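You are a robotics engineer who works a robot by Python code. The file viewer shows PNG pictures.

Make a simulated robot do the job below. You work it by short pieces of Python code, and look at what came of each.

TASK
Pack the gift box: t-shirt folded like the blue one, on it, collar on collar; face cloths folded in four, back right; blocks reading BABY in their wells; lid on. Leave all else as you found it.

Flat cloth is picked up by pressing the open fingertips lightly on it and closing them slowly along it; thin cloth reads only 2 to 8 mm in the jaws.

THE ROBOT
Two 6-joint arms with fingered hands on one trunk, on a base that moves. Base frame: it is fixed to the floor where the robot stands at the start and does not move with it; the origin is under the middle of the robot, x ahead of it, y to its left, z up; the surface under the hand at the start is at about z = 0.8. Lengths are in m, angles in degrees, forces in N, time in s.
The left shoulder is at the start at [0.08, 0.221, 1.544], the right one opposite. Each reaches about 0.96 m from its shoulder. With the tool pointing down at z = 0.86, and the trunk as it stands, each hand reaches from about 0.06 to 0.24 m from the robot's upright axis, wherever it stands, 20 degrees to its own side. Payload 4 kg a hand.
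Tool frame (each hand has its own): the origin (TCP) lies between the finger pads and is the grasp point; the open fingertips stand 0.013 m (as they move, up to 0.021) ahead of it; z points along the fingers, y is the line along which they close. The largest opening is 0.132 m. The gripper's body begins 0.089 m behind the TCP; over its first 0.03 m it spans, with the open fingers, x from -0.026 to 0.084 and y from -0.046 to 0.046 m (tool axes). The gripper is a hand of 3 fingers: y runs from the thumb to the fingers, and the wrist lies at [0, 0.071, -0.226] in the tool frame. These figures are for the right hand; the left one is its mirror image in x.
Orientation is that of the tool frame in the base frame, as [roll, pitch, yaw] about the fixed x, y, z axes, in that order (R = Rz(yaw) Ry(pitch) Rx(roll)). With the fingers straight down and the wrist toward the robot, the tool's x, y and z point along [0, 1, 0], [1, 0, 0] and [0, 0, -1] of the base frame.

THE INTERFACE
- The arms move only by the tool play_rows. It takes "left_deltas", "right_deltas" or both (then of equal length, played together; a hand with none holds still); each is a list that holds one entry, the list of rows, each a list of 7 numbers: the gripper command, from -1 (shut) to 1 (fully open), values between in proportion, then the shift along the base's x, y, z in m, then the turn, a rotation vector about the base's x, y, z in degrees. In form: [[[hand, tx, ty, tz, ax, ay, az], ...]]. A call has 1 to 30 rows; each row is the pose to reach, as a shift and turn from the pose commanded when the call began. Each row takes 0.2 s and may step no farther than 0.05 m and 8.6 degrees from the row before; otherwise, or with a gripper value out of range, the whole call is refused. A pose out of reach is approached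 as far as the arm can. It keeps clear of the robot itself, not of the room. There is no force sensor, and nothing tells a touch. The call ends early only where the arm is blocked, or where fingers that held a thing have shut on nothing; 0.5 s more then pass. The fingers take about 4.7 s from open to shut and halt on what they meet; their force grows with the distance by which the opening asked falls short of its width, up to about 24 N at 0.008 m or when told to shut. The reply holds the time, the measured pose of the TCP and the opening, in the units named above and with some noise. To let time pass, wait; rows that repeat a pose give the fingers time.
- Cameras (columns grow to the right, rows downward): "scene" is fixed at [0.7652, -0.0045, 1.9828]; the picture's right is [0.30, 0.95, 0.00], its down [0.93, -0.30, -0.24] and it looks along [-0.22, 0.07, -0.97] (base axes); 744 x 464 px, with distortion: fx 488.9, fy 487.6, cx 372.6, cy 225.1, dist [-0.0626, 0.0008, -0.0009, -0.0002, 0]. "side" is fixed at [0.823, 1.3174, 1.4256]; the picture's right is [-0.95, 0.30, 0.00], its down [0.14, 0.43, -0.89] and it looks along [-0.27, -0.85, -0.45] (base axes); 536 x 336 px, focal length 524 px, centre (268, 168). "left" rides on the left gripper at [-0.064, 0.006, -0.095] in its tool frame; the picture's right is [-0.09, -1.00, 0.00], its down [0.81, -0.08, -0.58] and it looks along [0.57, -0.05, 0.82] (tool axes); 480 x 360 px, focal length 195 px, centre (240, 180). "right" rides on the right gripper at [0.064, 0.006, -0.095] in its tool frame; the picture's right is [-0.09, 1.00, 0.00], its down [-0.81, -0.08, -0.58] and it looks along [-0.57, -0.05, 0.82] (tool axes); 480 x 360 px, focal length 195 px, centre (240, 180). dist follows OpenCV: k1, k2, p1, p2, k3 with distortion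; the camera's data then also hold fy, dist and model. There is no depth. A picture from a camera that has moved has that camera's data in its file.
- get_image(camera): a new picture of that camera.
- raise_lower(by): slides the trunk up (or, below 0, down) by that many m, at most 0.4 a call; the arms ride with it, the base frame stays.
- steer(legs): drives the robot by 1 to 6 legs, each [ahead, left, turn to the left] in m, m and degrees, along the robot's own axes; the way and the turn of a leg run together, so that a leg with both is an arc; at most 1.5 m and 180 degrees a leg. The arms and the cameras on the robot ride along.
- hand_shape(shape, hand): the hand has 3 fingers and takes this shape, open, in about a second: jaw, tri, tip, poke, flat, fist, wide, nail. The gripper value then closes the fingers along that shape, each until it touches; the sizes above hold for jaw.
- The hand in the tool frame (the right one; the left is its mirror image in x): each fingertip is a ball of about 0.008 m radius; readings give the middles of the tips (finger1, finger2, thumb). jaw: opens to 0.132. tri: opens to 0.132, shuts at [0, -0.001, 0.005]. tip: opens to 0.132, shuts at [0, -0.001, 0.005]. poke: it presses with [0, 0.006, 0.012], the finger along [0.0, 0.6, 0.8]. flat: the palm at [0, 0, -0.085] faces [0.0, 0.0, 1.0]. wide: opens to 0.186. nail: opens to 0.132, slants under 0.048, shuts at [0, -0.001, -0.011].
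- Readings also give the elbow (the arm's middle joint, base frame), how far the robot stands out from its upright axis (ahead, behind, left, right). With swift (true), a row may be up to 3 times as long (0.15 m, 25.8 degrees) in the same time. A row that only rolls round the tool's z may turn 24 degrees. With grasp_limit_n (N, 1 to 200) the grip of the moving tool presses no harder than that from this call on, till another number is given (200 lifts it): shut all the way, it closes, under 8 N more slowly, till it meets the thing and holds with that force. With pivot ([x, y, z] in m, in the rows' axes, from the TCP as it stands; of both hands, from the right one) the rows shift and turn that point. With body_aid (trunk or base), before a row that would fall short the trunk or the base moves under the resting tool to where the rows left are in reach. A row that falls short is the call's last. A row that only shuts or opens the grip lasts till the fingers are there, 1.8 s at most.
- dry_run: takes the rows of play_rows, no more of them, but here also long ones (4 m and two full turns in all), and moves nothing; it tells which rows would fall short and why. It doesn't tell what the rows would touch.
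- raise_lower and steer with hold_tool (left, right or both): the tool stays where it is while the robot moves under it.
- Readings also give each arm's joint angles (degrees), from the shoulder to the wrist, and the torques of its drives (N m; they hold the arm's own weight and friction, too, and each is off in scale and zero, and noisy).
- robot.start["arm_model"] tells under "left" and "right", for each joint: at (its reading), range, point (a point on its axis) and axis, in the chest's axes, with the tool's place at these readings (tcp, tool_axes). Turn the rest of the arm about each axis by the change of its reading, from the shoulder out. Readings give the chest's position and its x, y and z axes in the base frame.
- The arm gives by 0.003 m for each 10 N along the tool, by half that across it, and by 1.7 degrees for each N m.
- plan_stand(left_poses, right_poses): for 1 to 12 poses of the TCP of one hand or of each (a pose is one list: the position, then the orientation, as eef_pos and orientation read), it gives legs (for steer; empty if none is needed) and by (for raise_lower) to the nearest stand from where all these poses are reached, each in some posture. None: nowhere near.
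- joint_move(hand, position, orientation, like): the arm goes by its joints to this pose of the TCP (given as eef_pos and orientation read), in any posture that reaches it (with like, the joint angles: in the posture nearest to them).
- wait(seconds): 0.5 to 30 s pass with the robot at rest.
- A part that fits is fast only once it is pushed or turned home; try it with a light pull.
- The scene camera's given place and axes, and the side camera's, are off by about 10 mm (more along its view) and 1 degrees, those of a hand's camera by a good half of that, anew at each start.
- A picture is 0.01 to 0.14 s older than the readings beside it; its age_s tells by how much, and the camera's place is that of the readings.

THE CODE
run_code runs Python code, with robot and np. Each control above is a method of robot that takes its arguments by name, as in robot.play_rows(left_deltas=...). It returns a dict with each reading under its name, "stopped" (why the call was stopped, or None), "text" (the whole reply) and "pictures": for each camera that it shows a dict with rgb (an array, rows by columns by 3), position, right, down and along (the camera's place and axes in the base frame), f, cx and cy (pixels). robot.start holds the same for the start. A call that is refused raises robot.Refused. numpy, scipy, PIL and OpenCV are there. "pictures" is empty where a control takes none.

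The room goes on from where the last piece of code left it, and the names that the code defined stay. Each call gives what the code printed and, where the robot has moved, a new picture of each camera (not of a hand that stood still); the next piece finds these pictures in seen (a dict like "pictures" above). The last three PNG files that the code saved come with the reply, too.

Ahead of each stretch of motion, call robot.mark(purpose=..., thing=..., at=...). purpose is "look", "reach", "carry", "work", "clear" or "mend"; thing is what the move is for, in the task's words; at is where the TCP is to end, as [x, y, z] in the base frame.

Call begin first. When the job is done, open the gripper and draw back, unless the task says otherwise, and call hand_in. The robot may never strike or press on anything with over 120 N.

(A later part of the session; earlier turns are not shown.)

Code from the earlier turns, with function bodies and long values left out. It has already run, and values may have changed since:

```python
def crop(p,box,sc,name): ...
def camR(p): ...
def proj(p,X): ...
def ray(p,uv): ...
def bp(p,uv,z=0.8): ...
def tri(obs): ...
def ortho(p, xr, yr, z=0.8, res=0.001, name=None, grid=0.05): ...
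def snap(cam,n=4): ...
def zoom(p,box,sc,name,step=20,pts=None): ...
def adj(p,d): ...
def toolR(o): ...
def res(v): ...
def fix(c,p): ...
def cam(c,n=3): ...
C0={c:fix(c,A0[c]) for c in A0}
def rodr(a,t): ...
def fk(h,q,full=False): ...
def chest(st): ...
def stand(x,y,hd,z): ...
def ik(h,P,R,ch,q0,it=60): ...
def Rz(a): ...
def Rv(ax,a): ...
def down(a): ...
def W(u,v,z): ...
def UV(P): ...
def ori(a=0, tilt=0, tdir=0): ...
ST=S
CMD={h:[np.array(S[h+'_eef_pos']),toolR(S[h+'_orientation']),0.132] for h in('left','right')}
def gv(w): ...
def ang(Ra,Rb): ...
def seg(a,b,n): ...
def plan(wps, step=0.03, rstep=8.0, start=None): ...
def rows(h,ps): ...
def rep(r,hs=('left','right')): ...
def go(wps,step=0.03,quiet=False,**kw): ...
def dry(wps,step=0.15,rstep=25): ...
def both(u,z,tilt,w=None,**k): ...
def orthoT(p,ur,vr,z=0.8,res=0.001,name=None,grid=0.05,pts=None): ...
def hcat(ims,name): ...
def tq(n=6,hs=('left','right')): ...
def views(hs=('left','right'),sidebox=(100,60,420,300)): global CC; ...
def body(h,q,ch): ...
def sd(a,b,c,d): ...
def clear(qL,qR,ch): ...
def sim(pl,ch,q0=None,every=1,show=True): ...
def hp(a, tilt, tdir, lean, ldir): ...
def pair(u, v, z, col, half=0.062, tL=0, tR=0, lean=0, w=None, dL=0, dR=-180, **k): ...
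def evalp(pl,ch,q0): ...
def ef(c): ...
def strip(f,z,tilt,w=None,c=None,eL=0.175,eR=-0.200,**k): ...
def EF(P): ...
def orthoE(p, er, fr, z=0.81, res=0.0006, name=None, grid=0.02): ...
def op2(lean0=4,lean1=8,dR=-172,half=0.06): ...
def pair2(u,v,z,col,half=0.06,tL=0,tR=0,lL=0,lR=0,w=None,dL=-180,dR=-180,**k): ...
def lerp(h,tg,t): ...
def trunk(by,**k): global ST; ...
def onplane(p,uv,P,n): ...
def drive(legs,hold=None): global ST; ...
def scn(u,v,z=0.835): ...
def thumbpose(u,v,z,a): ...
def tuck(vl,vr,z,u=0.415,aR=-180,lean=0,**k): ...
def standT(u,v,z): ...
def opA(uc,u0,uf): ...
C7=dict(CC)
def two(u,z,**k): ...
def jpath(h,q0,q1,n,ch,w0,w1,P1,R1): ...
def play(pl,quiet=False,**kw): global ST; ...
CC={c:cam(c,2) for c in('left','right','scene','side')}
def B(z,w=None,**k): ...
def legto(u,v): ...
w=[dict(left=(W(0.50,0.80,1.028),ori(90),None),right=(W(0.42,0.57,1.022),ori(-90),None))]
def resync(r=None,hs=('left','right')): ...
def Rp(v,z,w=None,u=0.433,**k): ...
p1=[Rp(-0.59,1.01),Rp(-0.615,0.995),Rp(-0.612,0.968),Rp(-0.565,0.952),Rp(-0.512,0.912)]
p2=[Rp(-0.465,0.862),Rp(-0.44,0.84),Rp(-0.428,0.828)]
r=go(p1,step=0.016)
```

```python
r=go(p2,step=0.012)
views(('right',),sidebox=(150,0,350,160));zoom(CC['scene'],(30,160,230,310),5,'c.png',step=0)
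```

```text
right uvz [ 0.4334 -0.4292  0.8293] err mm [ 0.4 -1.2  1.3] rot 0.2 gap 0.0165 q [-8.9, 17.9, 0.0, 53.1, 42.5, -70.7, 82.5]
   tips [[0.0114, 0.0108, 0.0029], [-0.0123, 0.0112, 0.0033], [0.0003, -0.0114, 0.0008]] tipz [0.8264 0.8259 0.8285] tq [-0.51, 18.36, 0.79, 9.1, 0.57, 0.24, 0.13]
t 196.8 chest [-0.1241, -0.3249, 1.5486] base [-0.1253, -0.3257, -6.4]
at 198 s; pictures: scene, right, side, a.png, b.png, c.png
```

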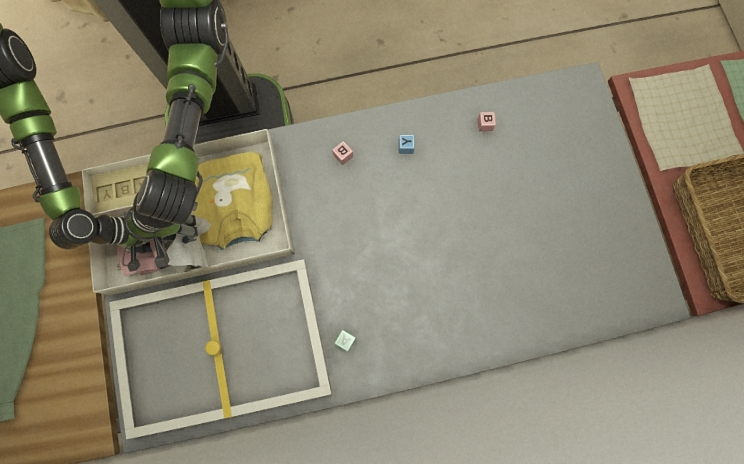

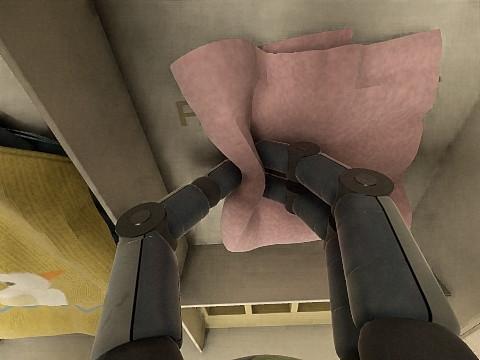

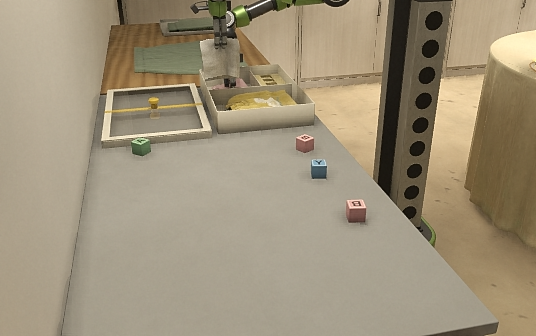

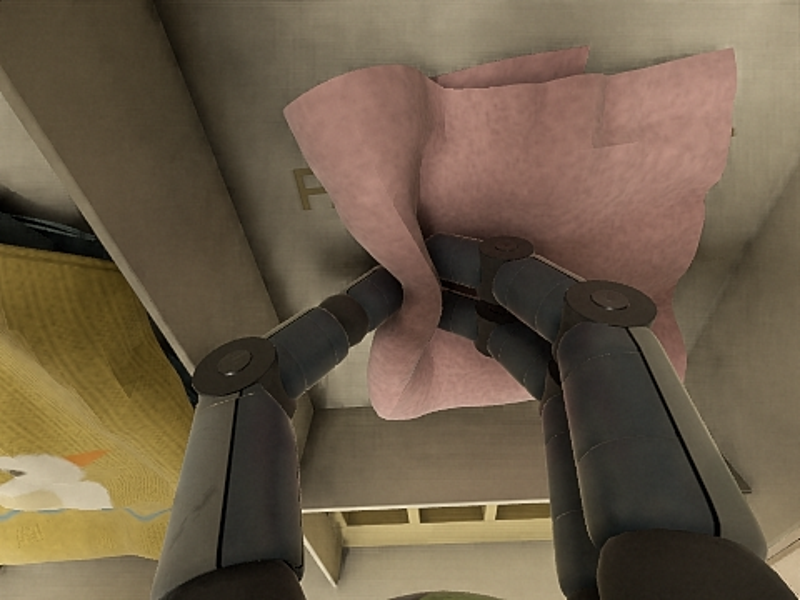

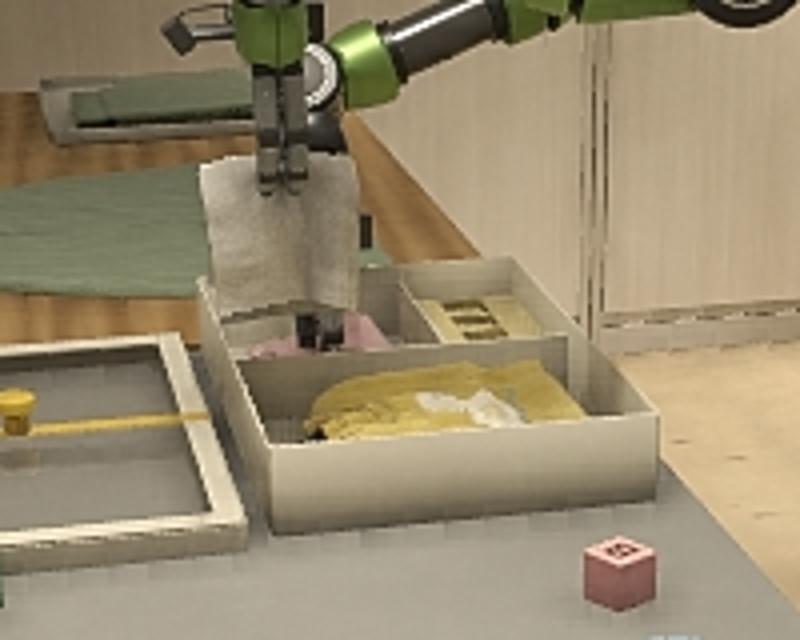

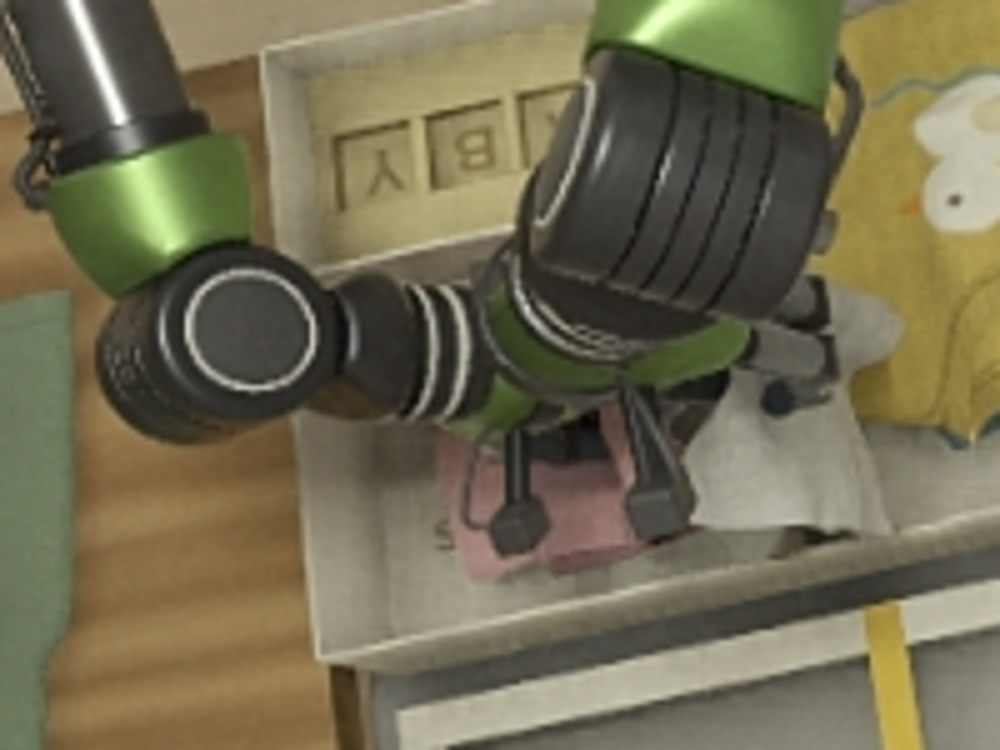

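```python
import inspect
for h in ('left','right'):
    print(h, UV(CMD[h][0]), CMD[h][2])
views(['left','right'])
```

```text
left [ 0.4858 -0.2957  1.0308] 0.0
right [ 0.433 -0.428  0.828] 0.0
at 202 s; pictures: a.png, b.png
```

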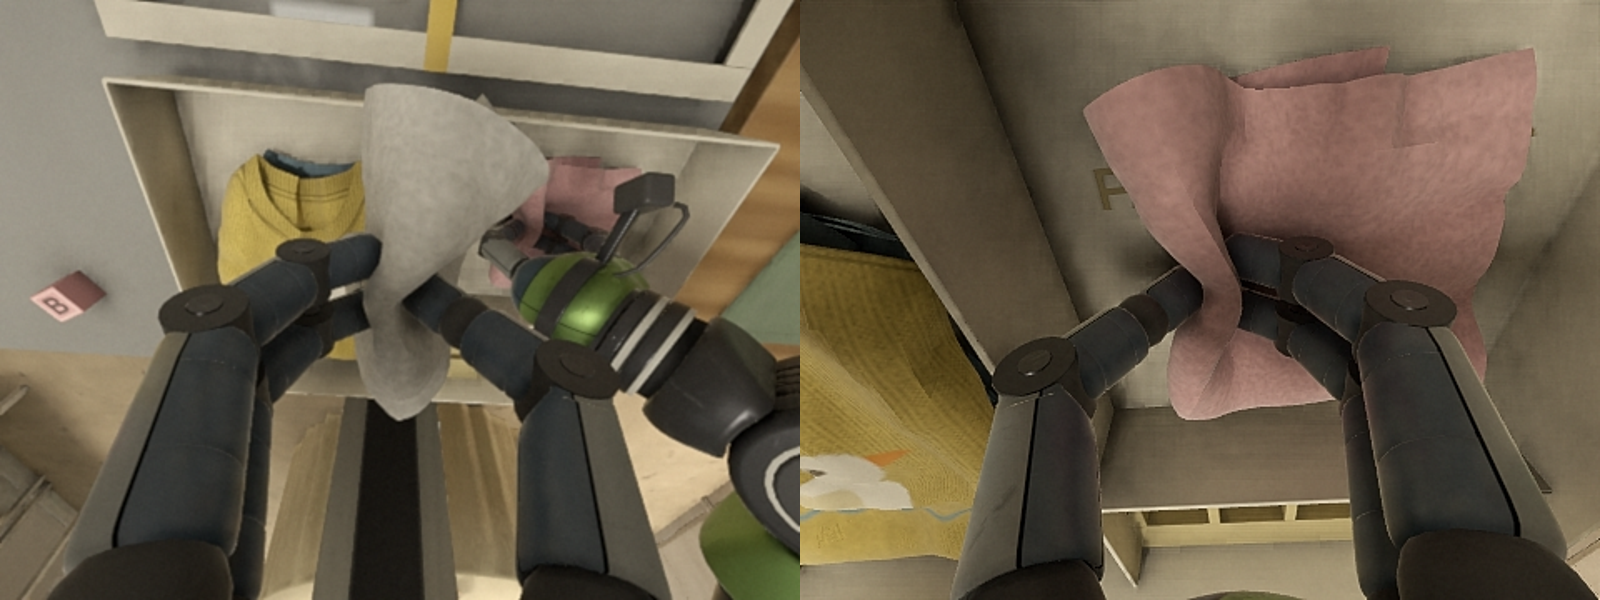

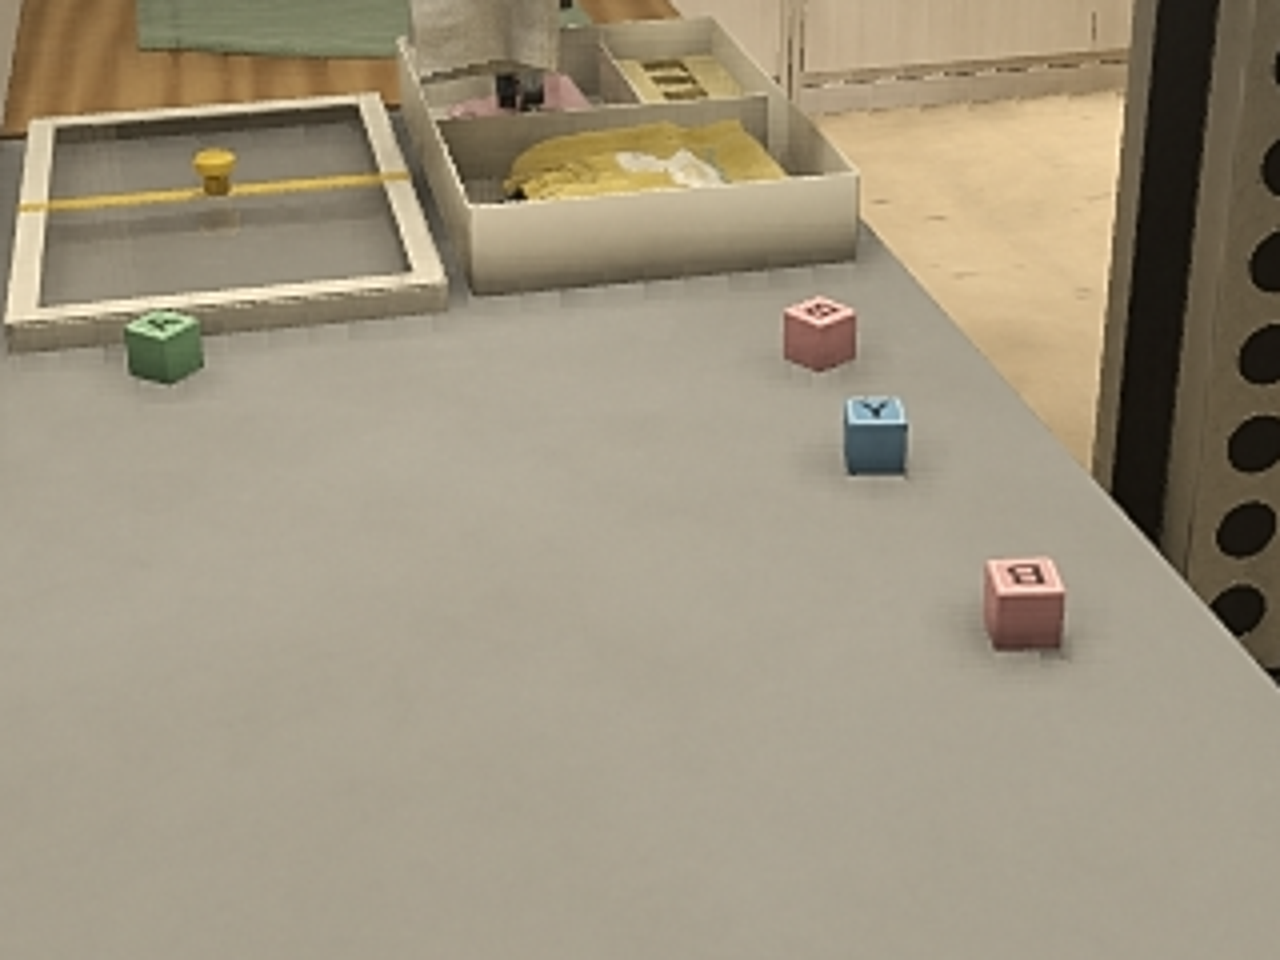

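```python
I=orthoT(CC['right'],(0.31,0.56),(-0.60,-0.33),z=0.808,res=0.0003,name='a.png',grid=0.02)
zoom(CC['right'],(150,10,470,270),4,'b.png',step=0)
zoom(CC['left'],(260,60,420,200),7,'c.png',step=0)
print(ST['right_fingertips'])
```

```text
[[0.0114, 0.0108, 0.0029], [-0.0123, 0.0112, 0.0033], [0.0003, -0.0114, 0.0008]]
at 202 s; pictures: a.png, b.png, c.png
```

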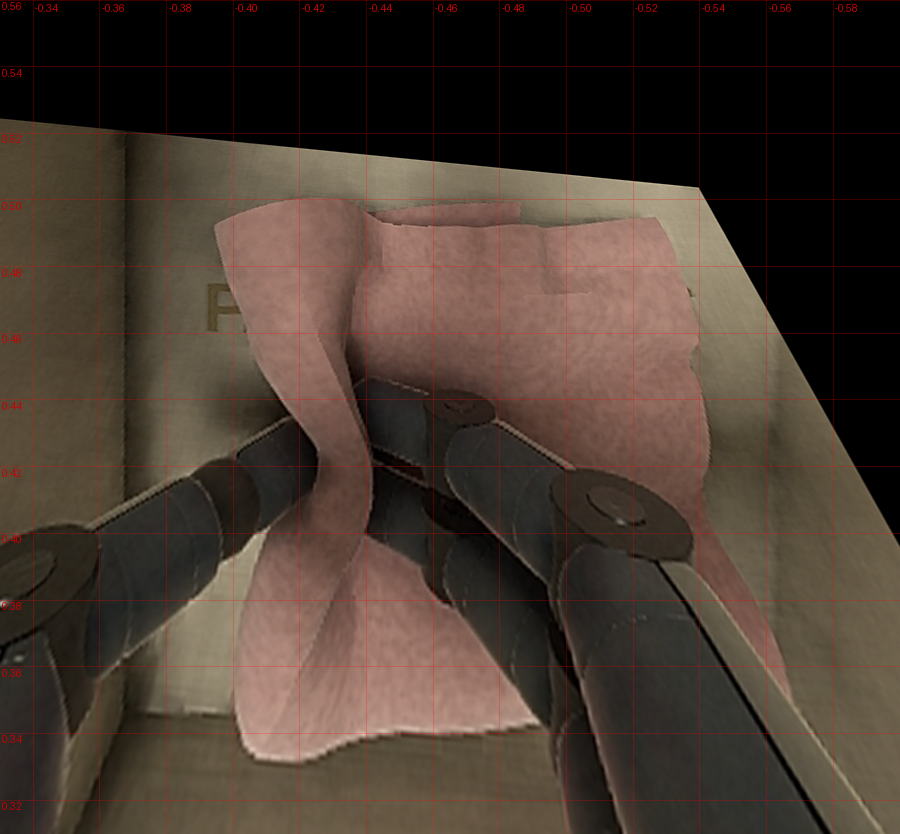

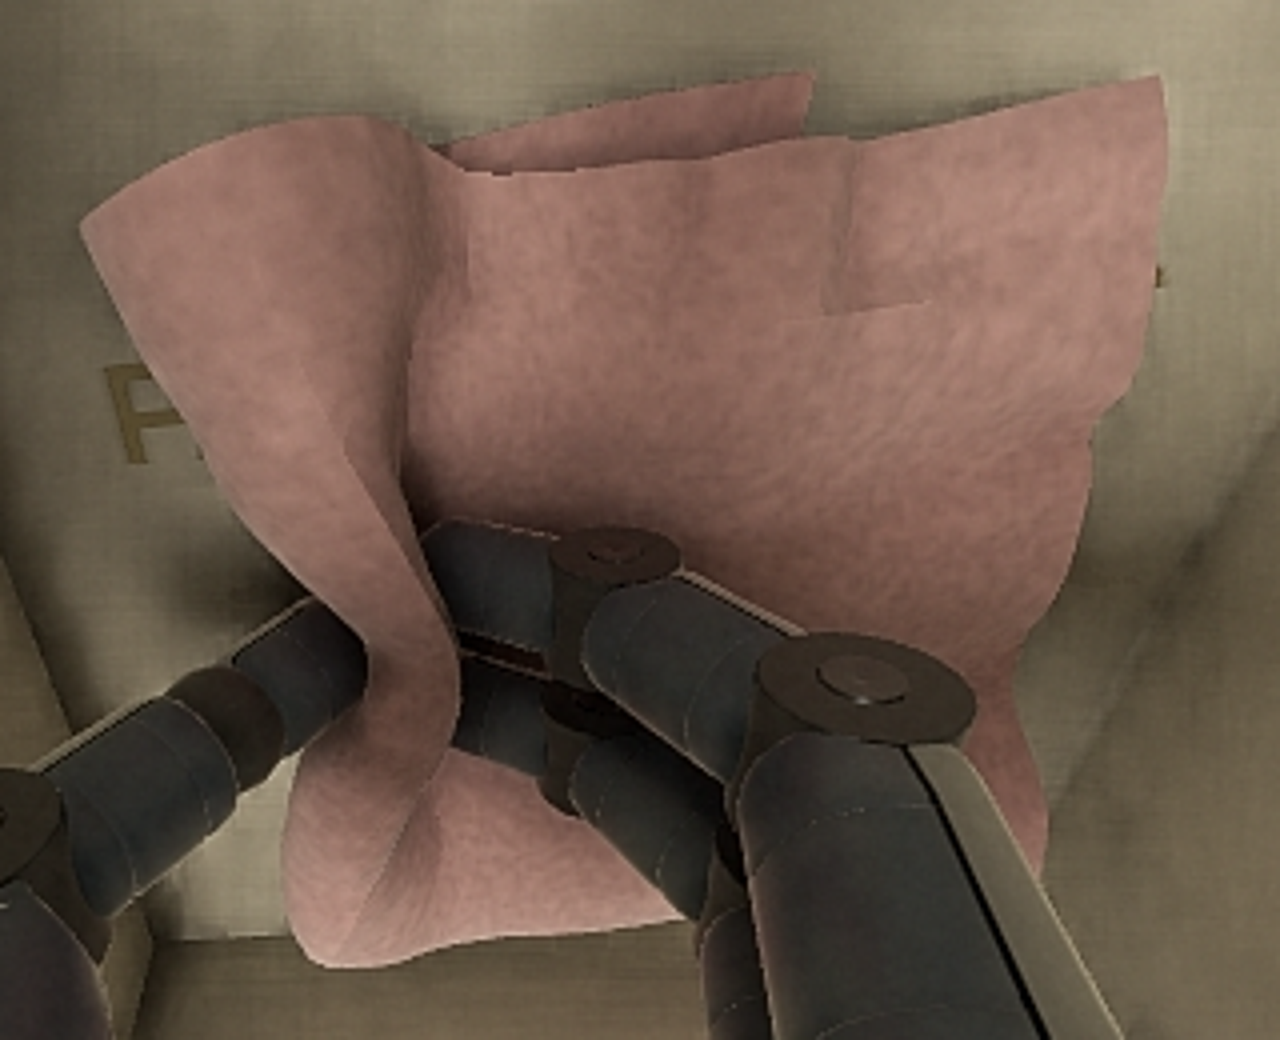

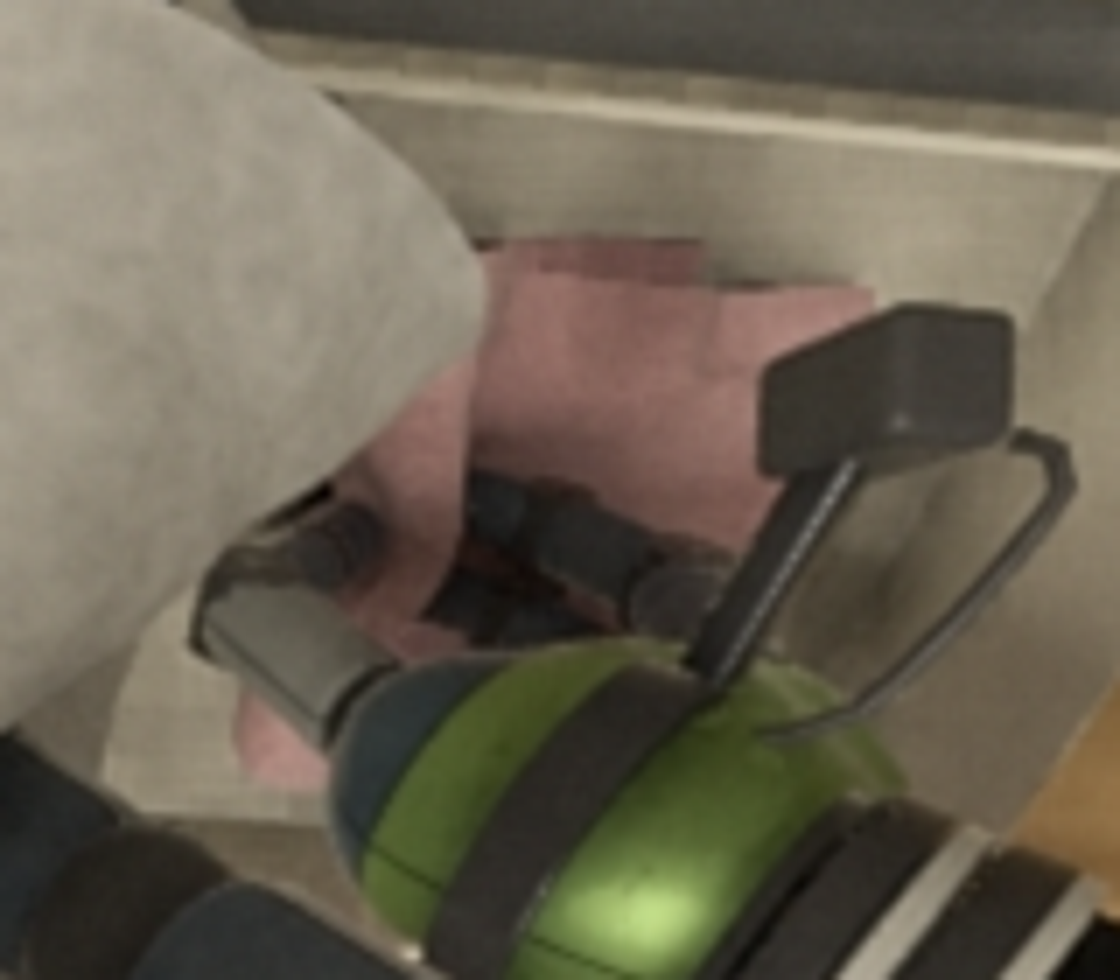

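```python
robot.mark(purpose='clear',thing='pink face cloth',at=[float(x) for x in W(0.433,-0.46,0.915)])
r=go([Rp(-0.429,0.828,0.020,n=1),Rp(-0.431,0.828,0.036,n=4),Rp(-0.428,0.838,0.038,n=2),Rp(-0.422,0.850,0.038,n=2),Rp(-0.420,0.866,0.04,n=2),Rp(-0.435,0.895,0.045,n=2),Rp(-0.46,0.915,0.05,n=2)])
views(['left','right'])
I=orthoT(CC['right'],(0.31,0.56),(-0.60,-0.33),z=0.81,res=0.0003,name='c.png',grid=0.02)
```

```text
right uvz [ 0.4329 -0.461   0.9145] err mm [-0.1 -1.  -0.5] rot 0.3 gap 0.0484 q [-4.9, 12.5, 0.0, 75.5, 40.2, -86.2, 91.0]
   tips [[0.0123, 0.0329, 0.0056], [-0.0127, 0.0336, 0.0055], [-0.0003, -0.0328, 0.0048]] tipz [0.9088 0.9088 0.9098] tq [0.92, 19.14, 1.04, 11.77, 0.35, 0.2, 0.15]
t 205.8 chest [-0.1239, -0.325, 1.5486] base [-0.1253, -0.3257, -6.4]
at 206 s; pictures: scene, right, side, a.png, b.png, c.png
```

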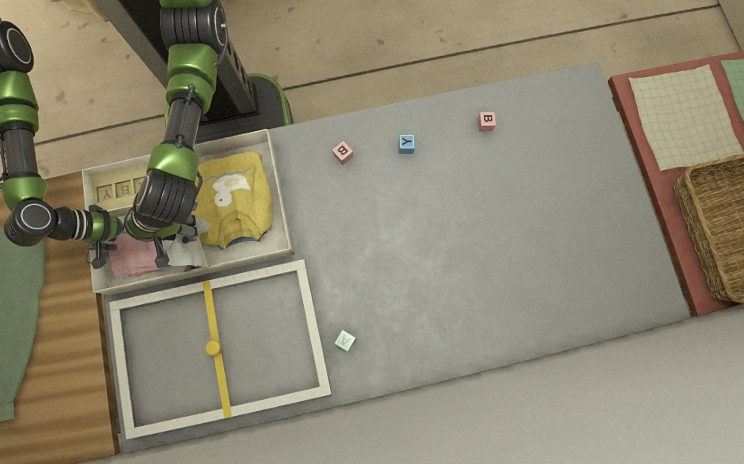

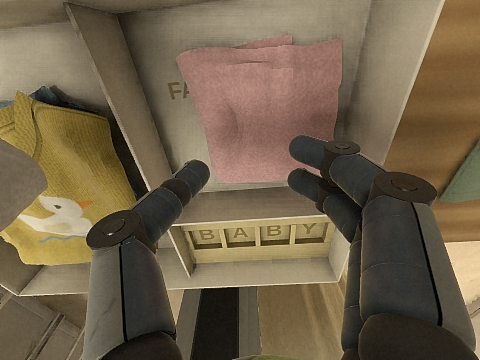

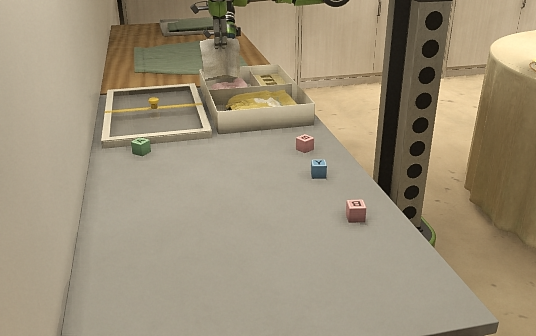

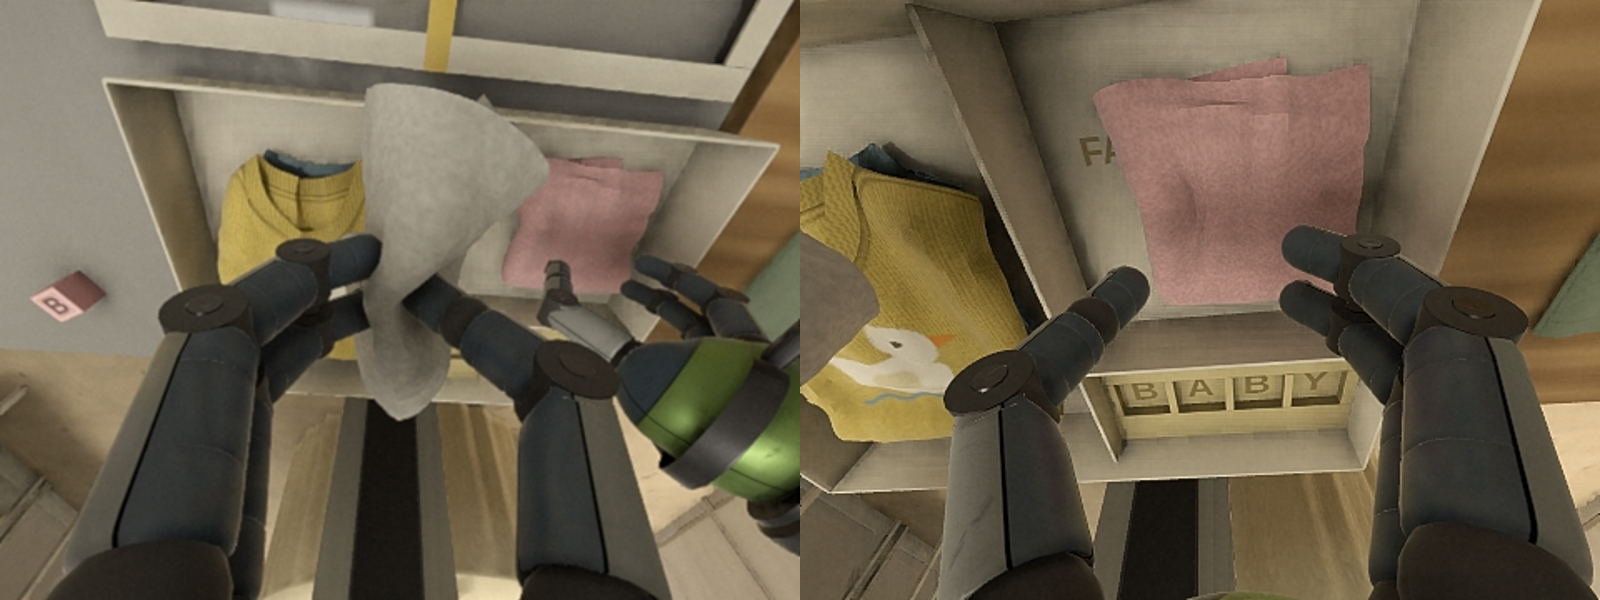

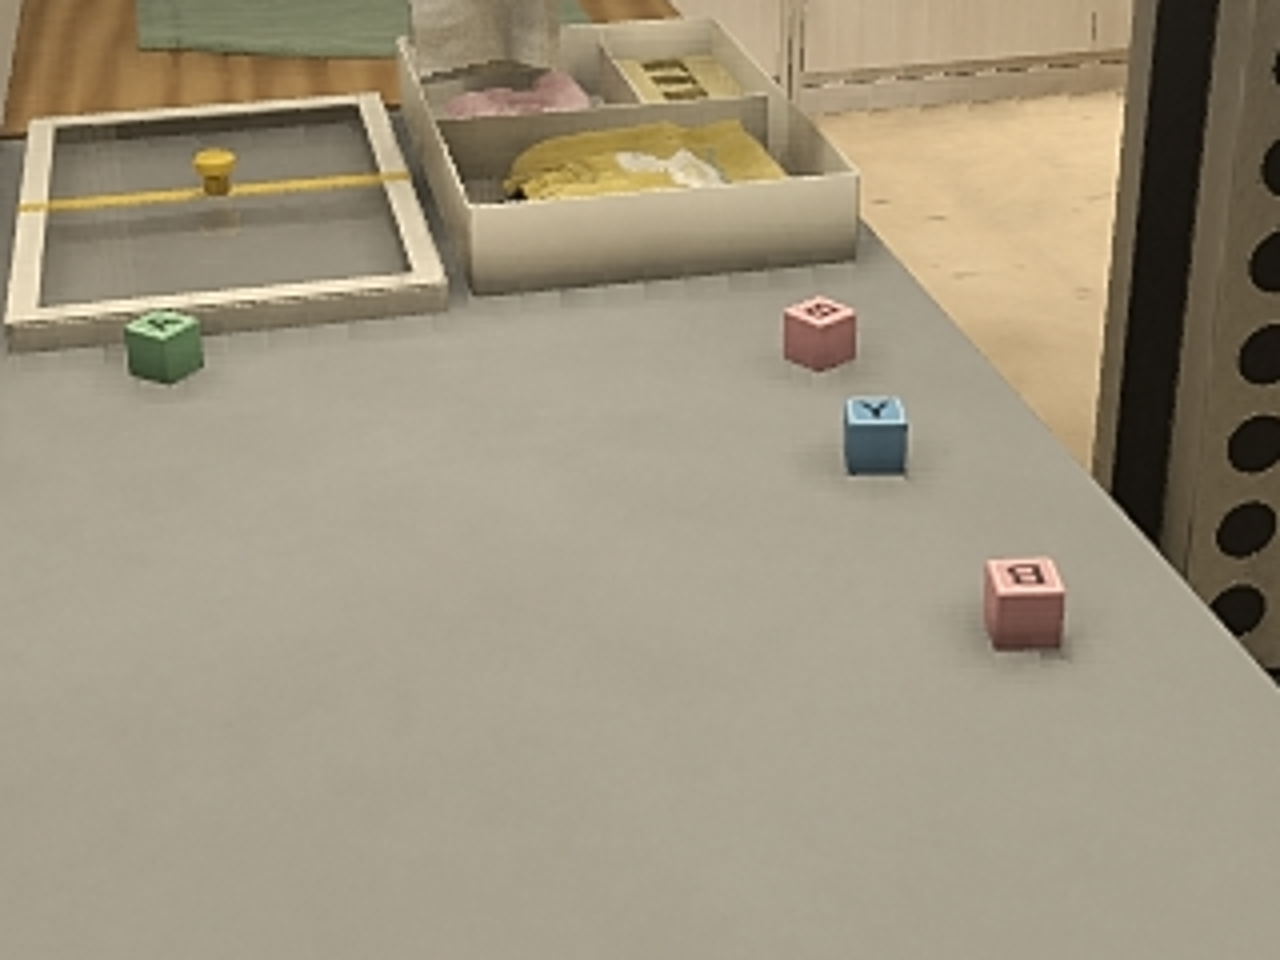

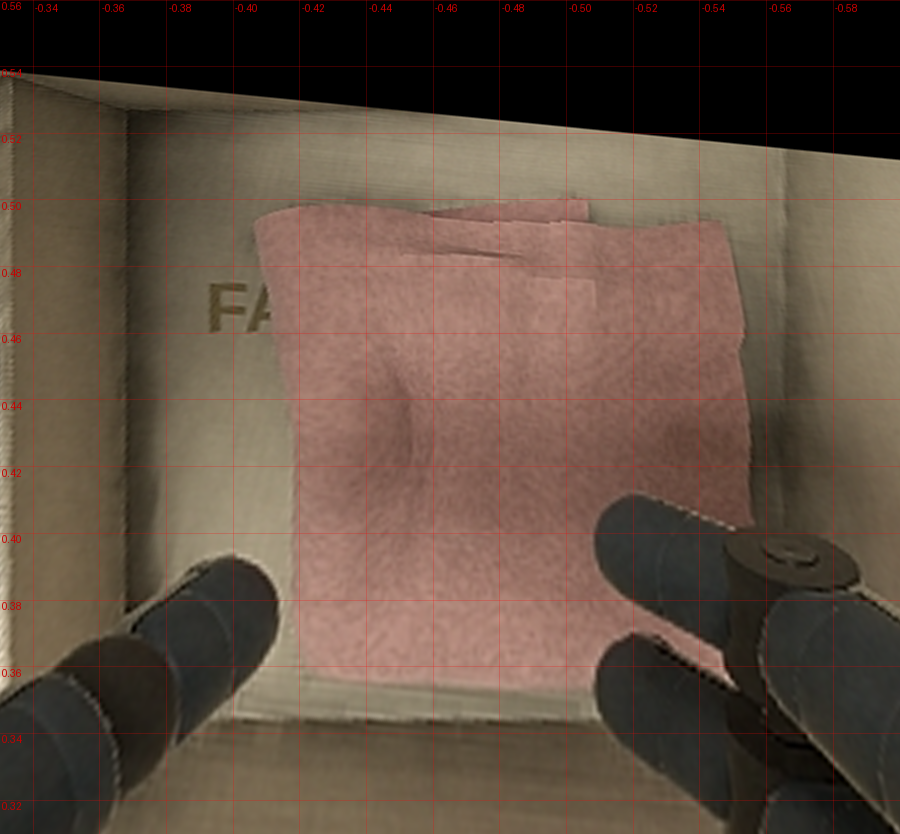

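```python
p=C0['scene']
I=orthoT(p,(0.15,0.85),(-0.15,0.85),z=0.803,res=0.001,name='a.png',grid=0.05)
zoom(CC['right'],(160,20,360,200),6,'b.png',step=0)
zoom(CC['side'],(180,10,280,110),10,'c.png',step=0)
```

```text
at 206 s; pictures: a.png, b.png, c.png
```

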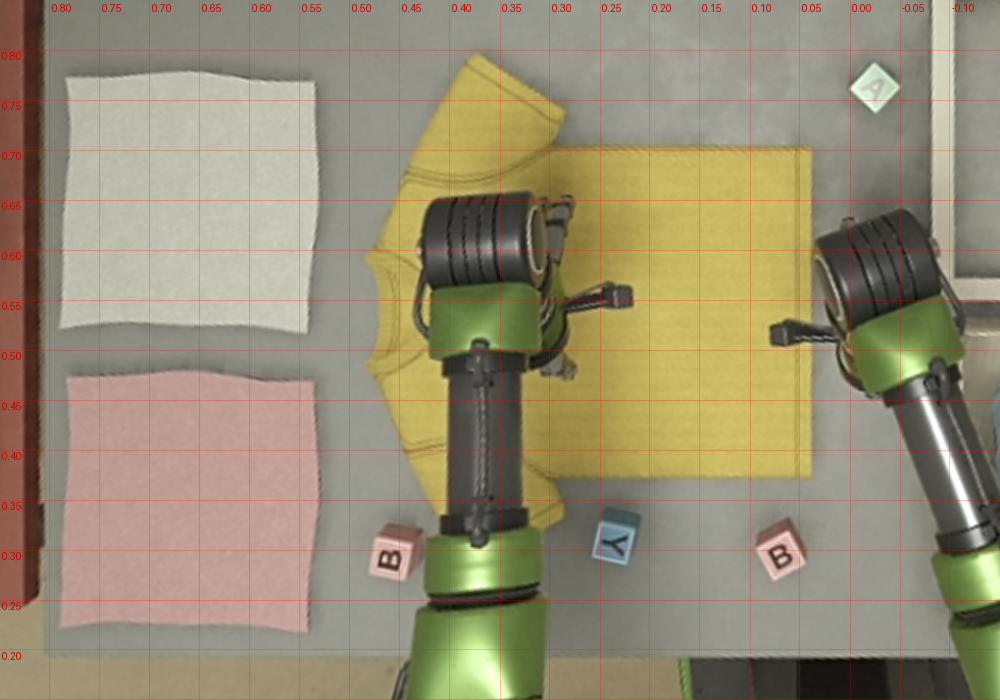

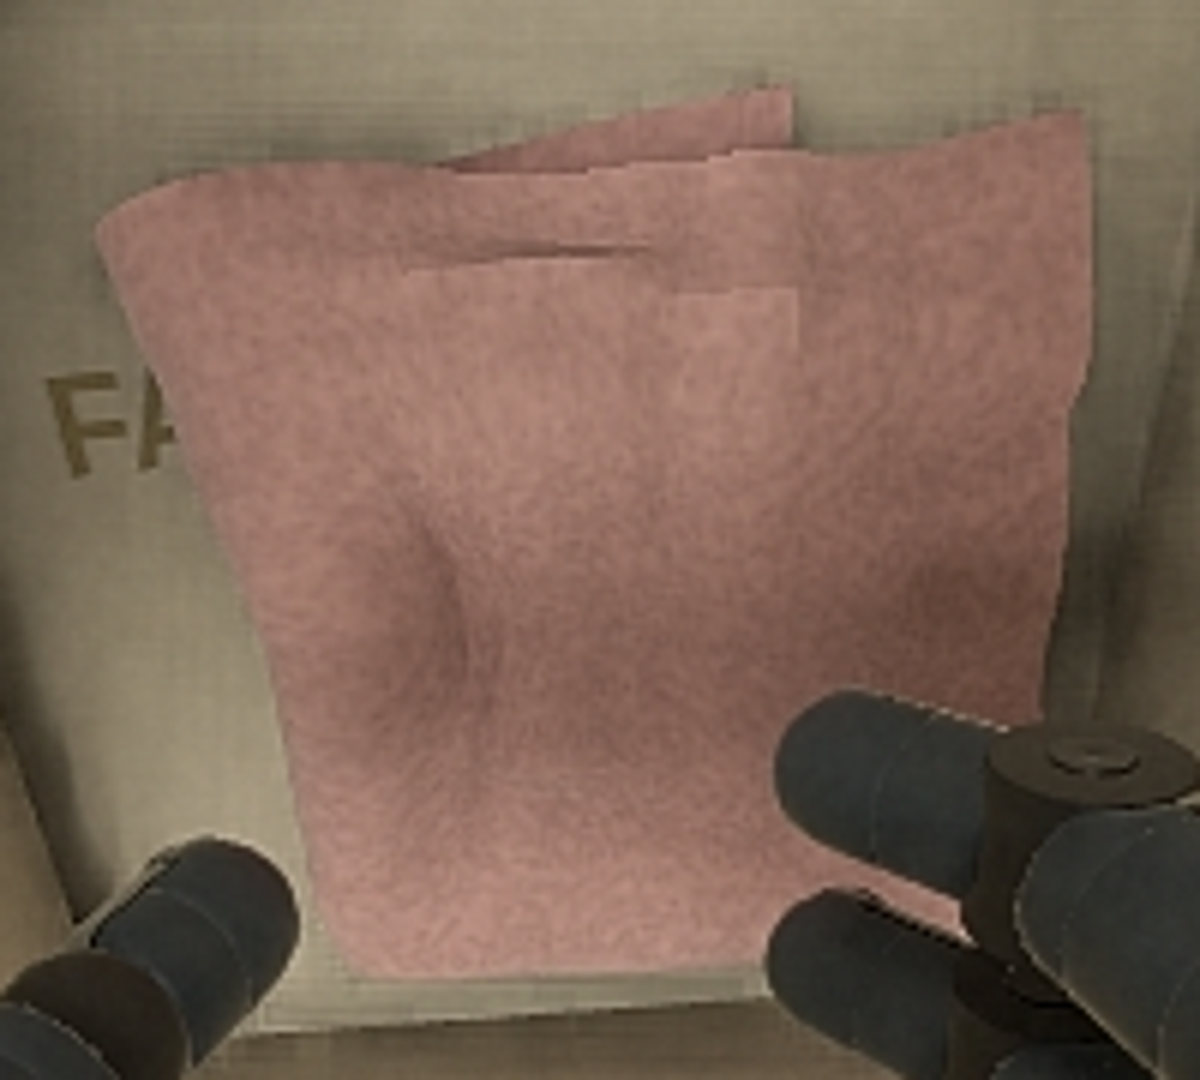

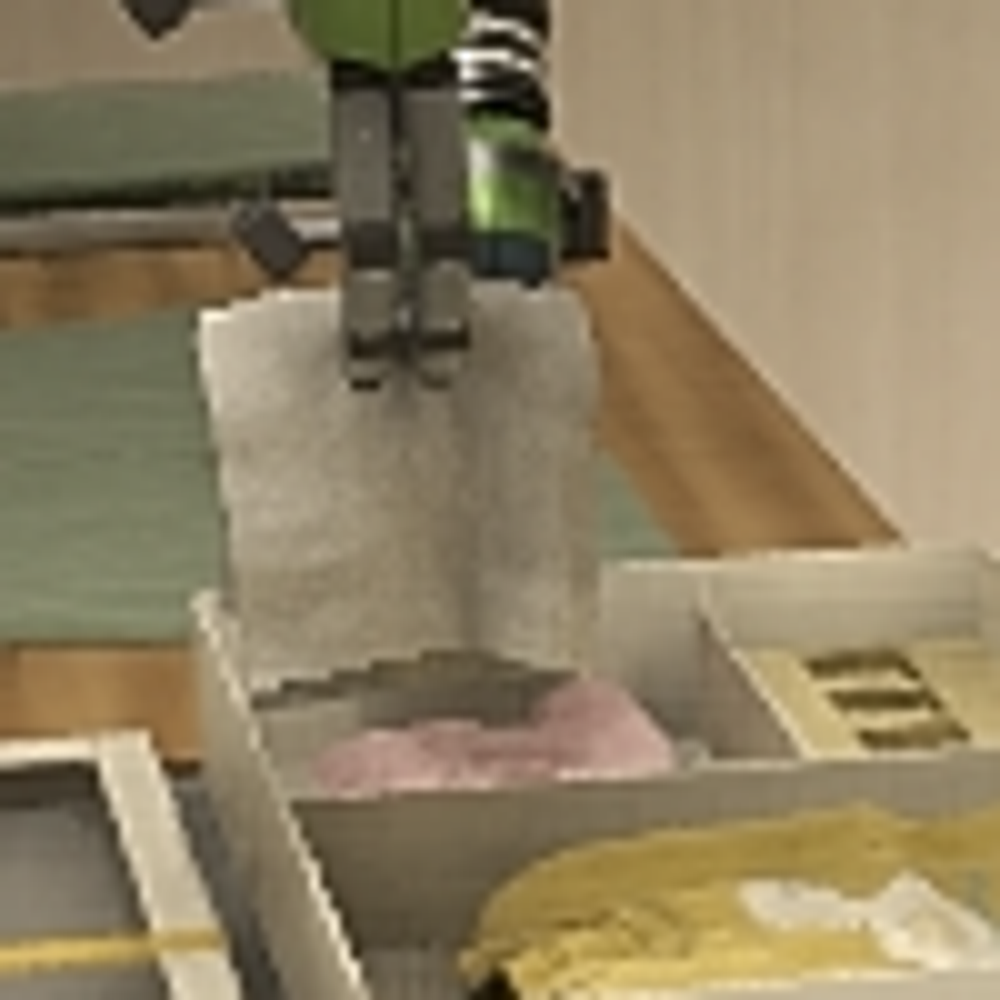

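```python
Rt=ori(-90,6,-90)
def Rs(v,z,u=0.416,w=None,**k): return dict(right=(W(u,v,z),Rt,w),**k)
robot.mark(purpose='work',thing='pink face cloth',at=[float(x) for x in W(0.416,-0.462,0.837)])
r=go([Rs(-0.488,0.87,n=2),Rs(-0.492,0.846,n=2),Rs(-0.490,0.837,n=1),Rs(-0.462,0.837,n=5)])
CC={'right':cam('right',2),'left':cam('left',2)}
I=orthoT(CC['right'],(0.31,0.56),(-0.60,-0.33),z=0.808,res=0.0003,name='a.png',grid=0.02)
I=orthoT(CC['left'],(0.31,0.56),(-0.60,-0.33),z=0.808,res=0.0003,name='b.png',grid=0.02)
```

```text
right uvz [ 0.4155 -0.463   0.8375] err mm [-0.5 -1.   0.5] rot 0.3 gap 0.0505 q [-7.8, 13.3, 0.0, 62.3, 35.4, -74.7, 86.8]
   tips [[0.0123, 0.0329, 0.0056], [-0.0127, 0.0336, 0.0055], [-0.0002, -0.0353, 0.0042]] tipz [0.8352 0.8354 0.8298] tq [-0.03, 17.12, 0.93, 10.3, 0.42, 0.26, 0.08]
t 208.4 chest [-0.1239, -0.3248, 1.5486] base [-0.1253, -0.3257, -6.4]
at 208 s; pictures: scene, right, side, a.png, b.png
```

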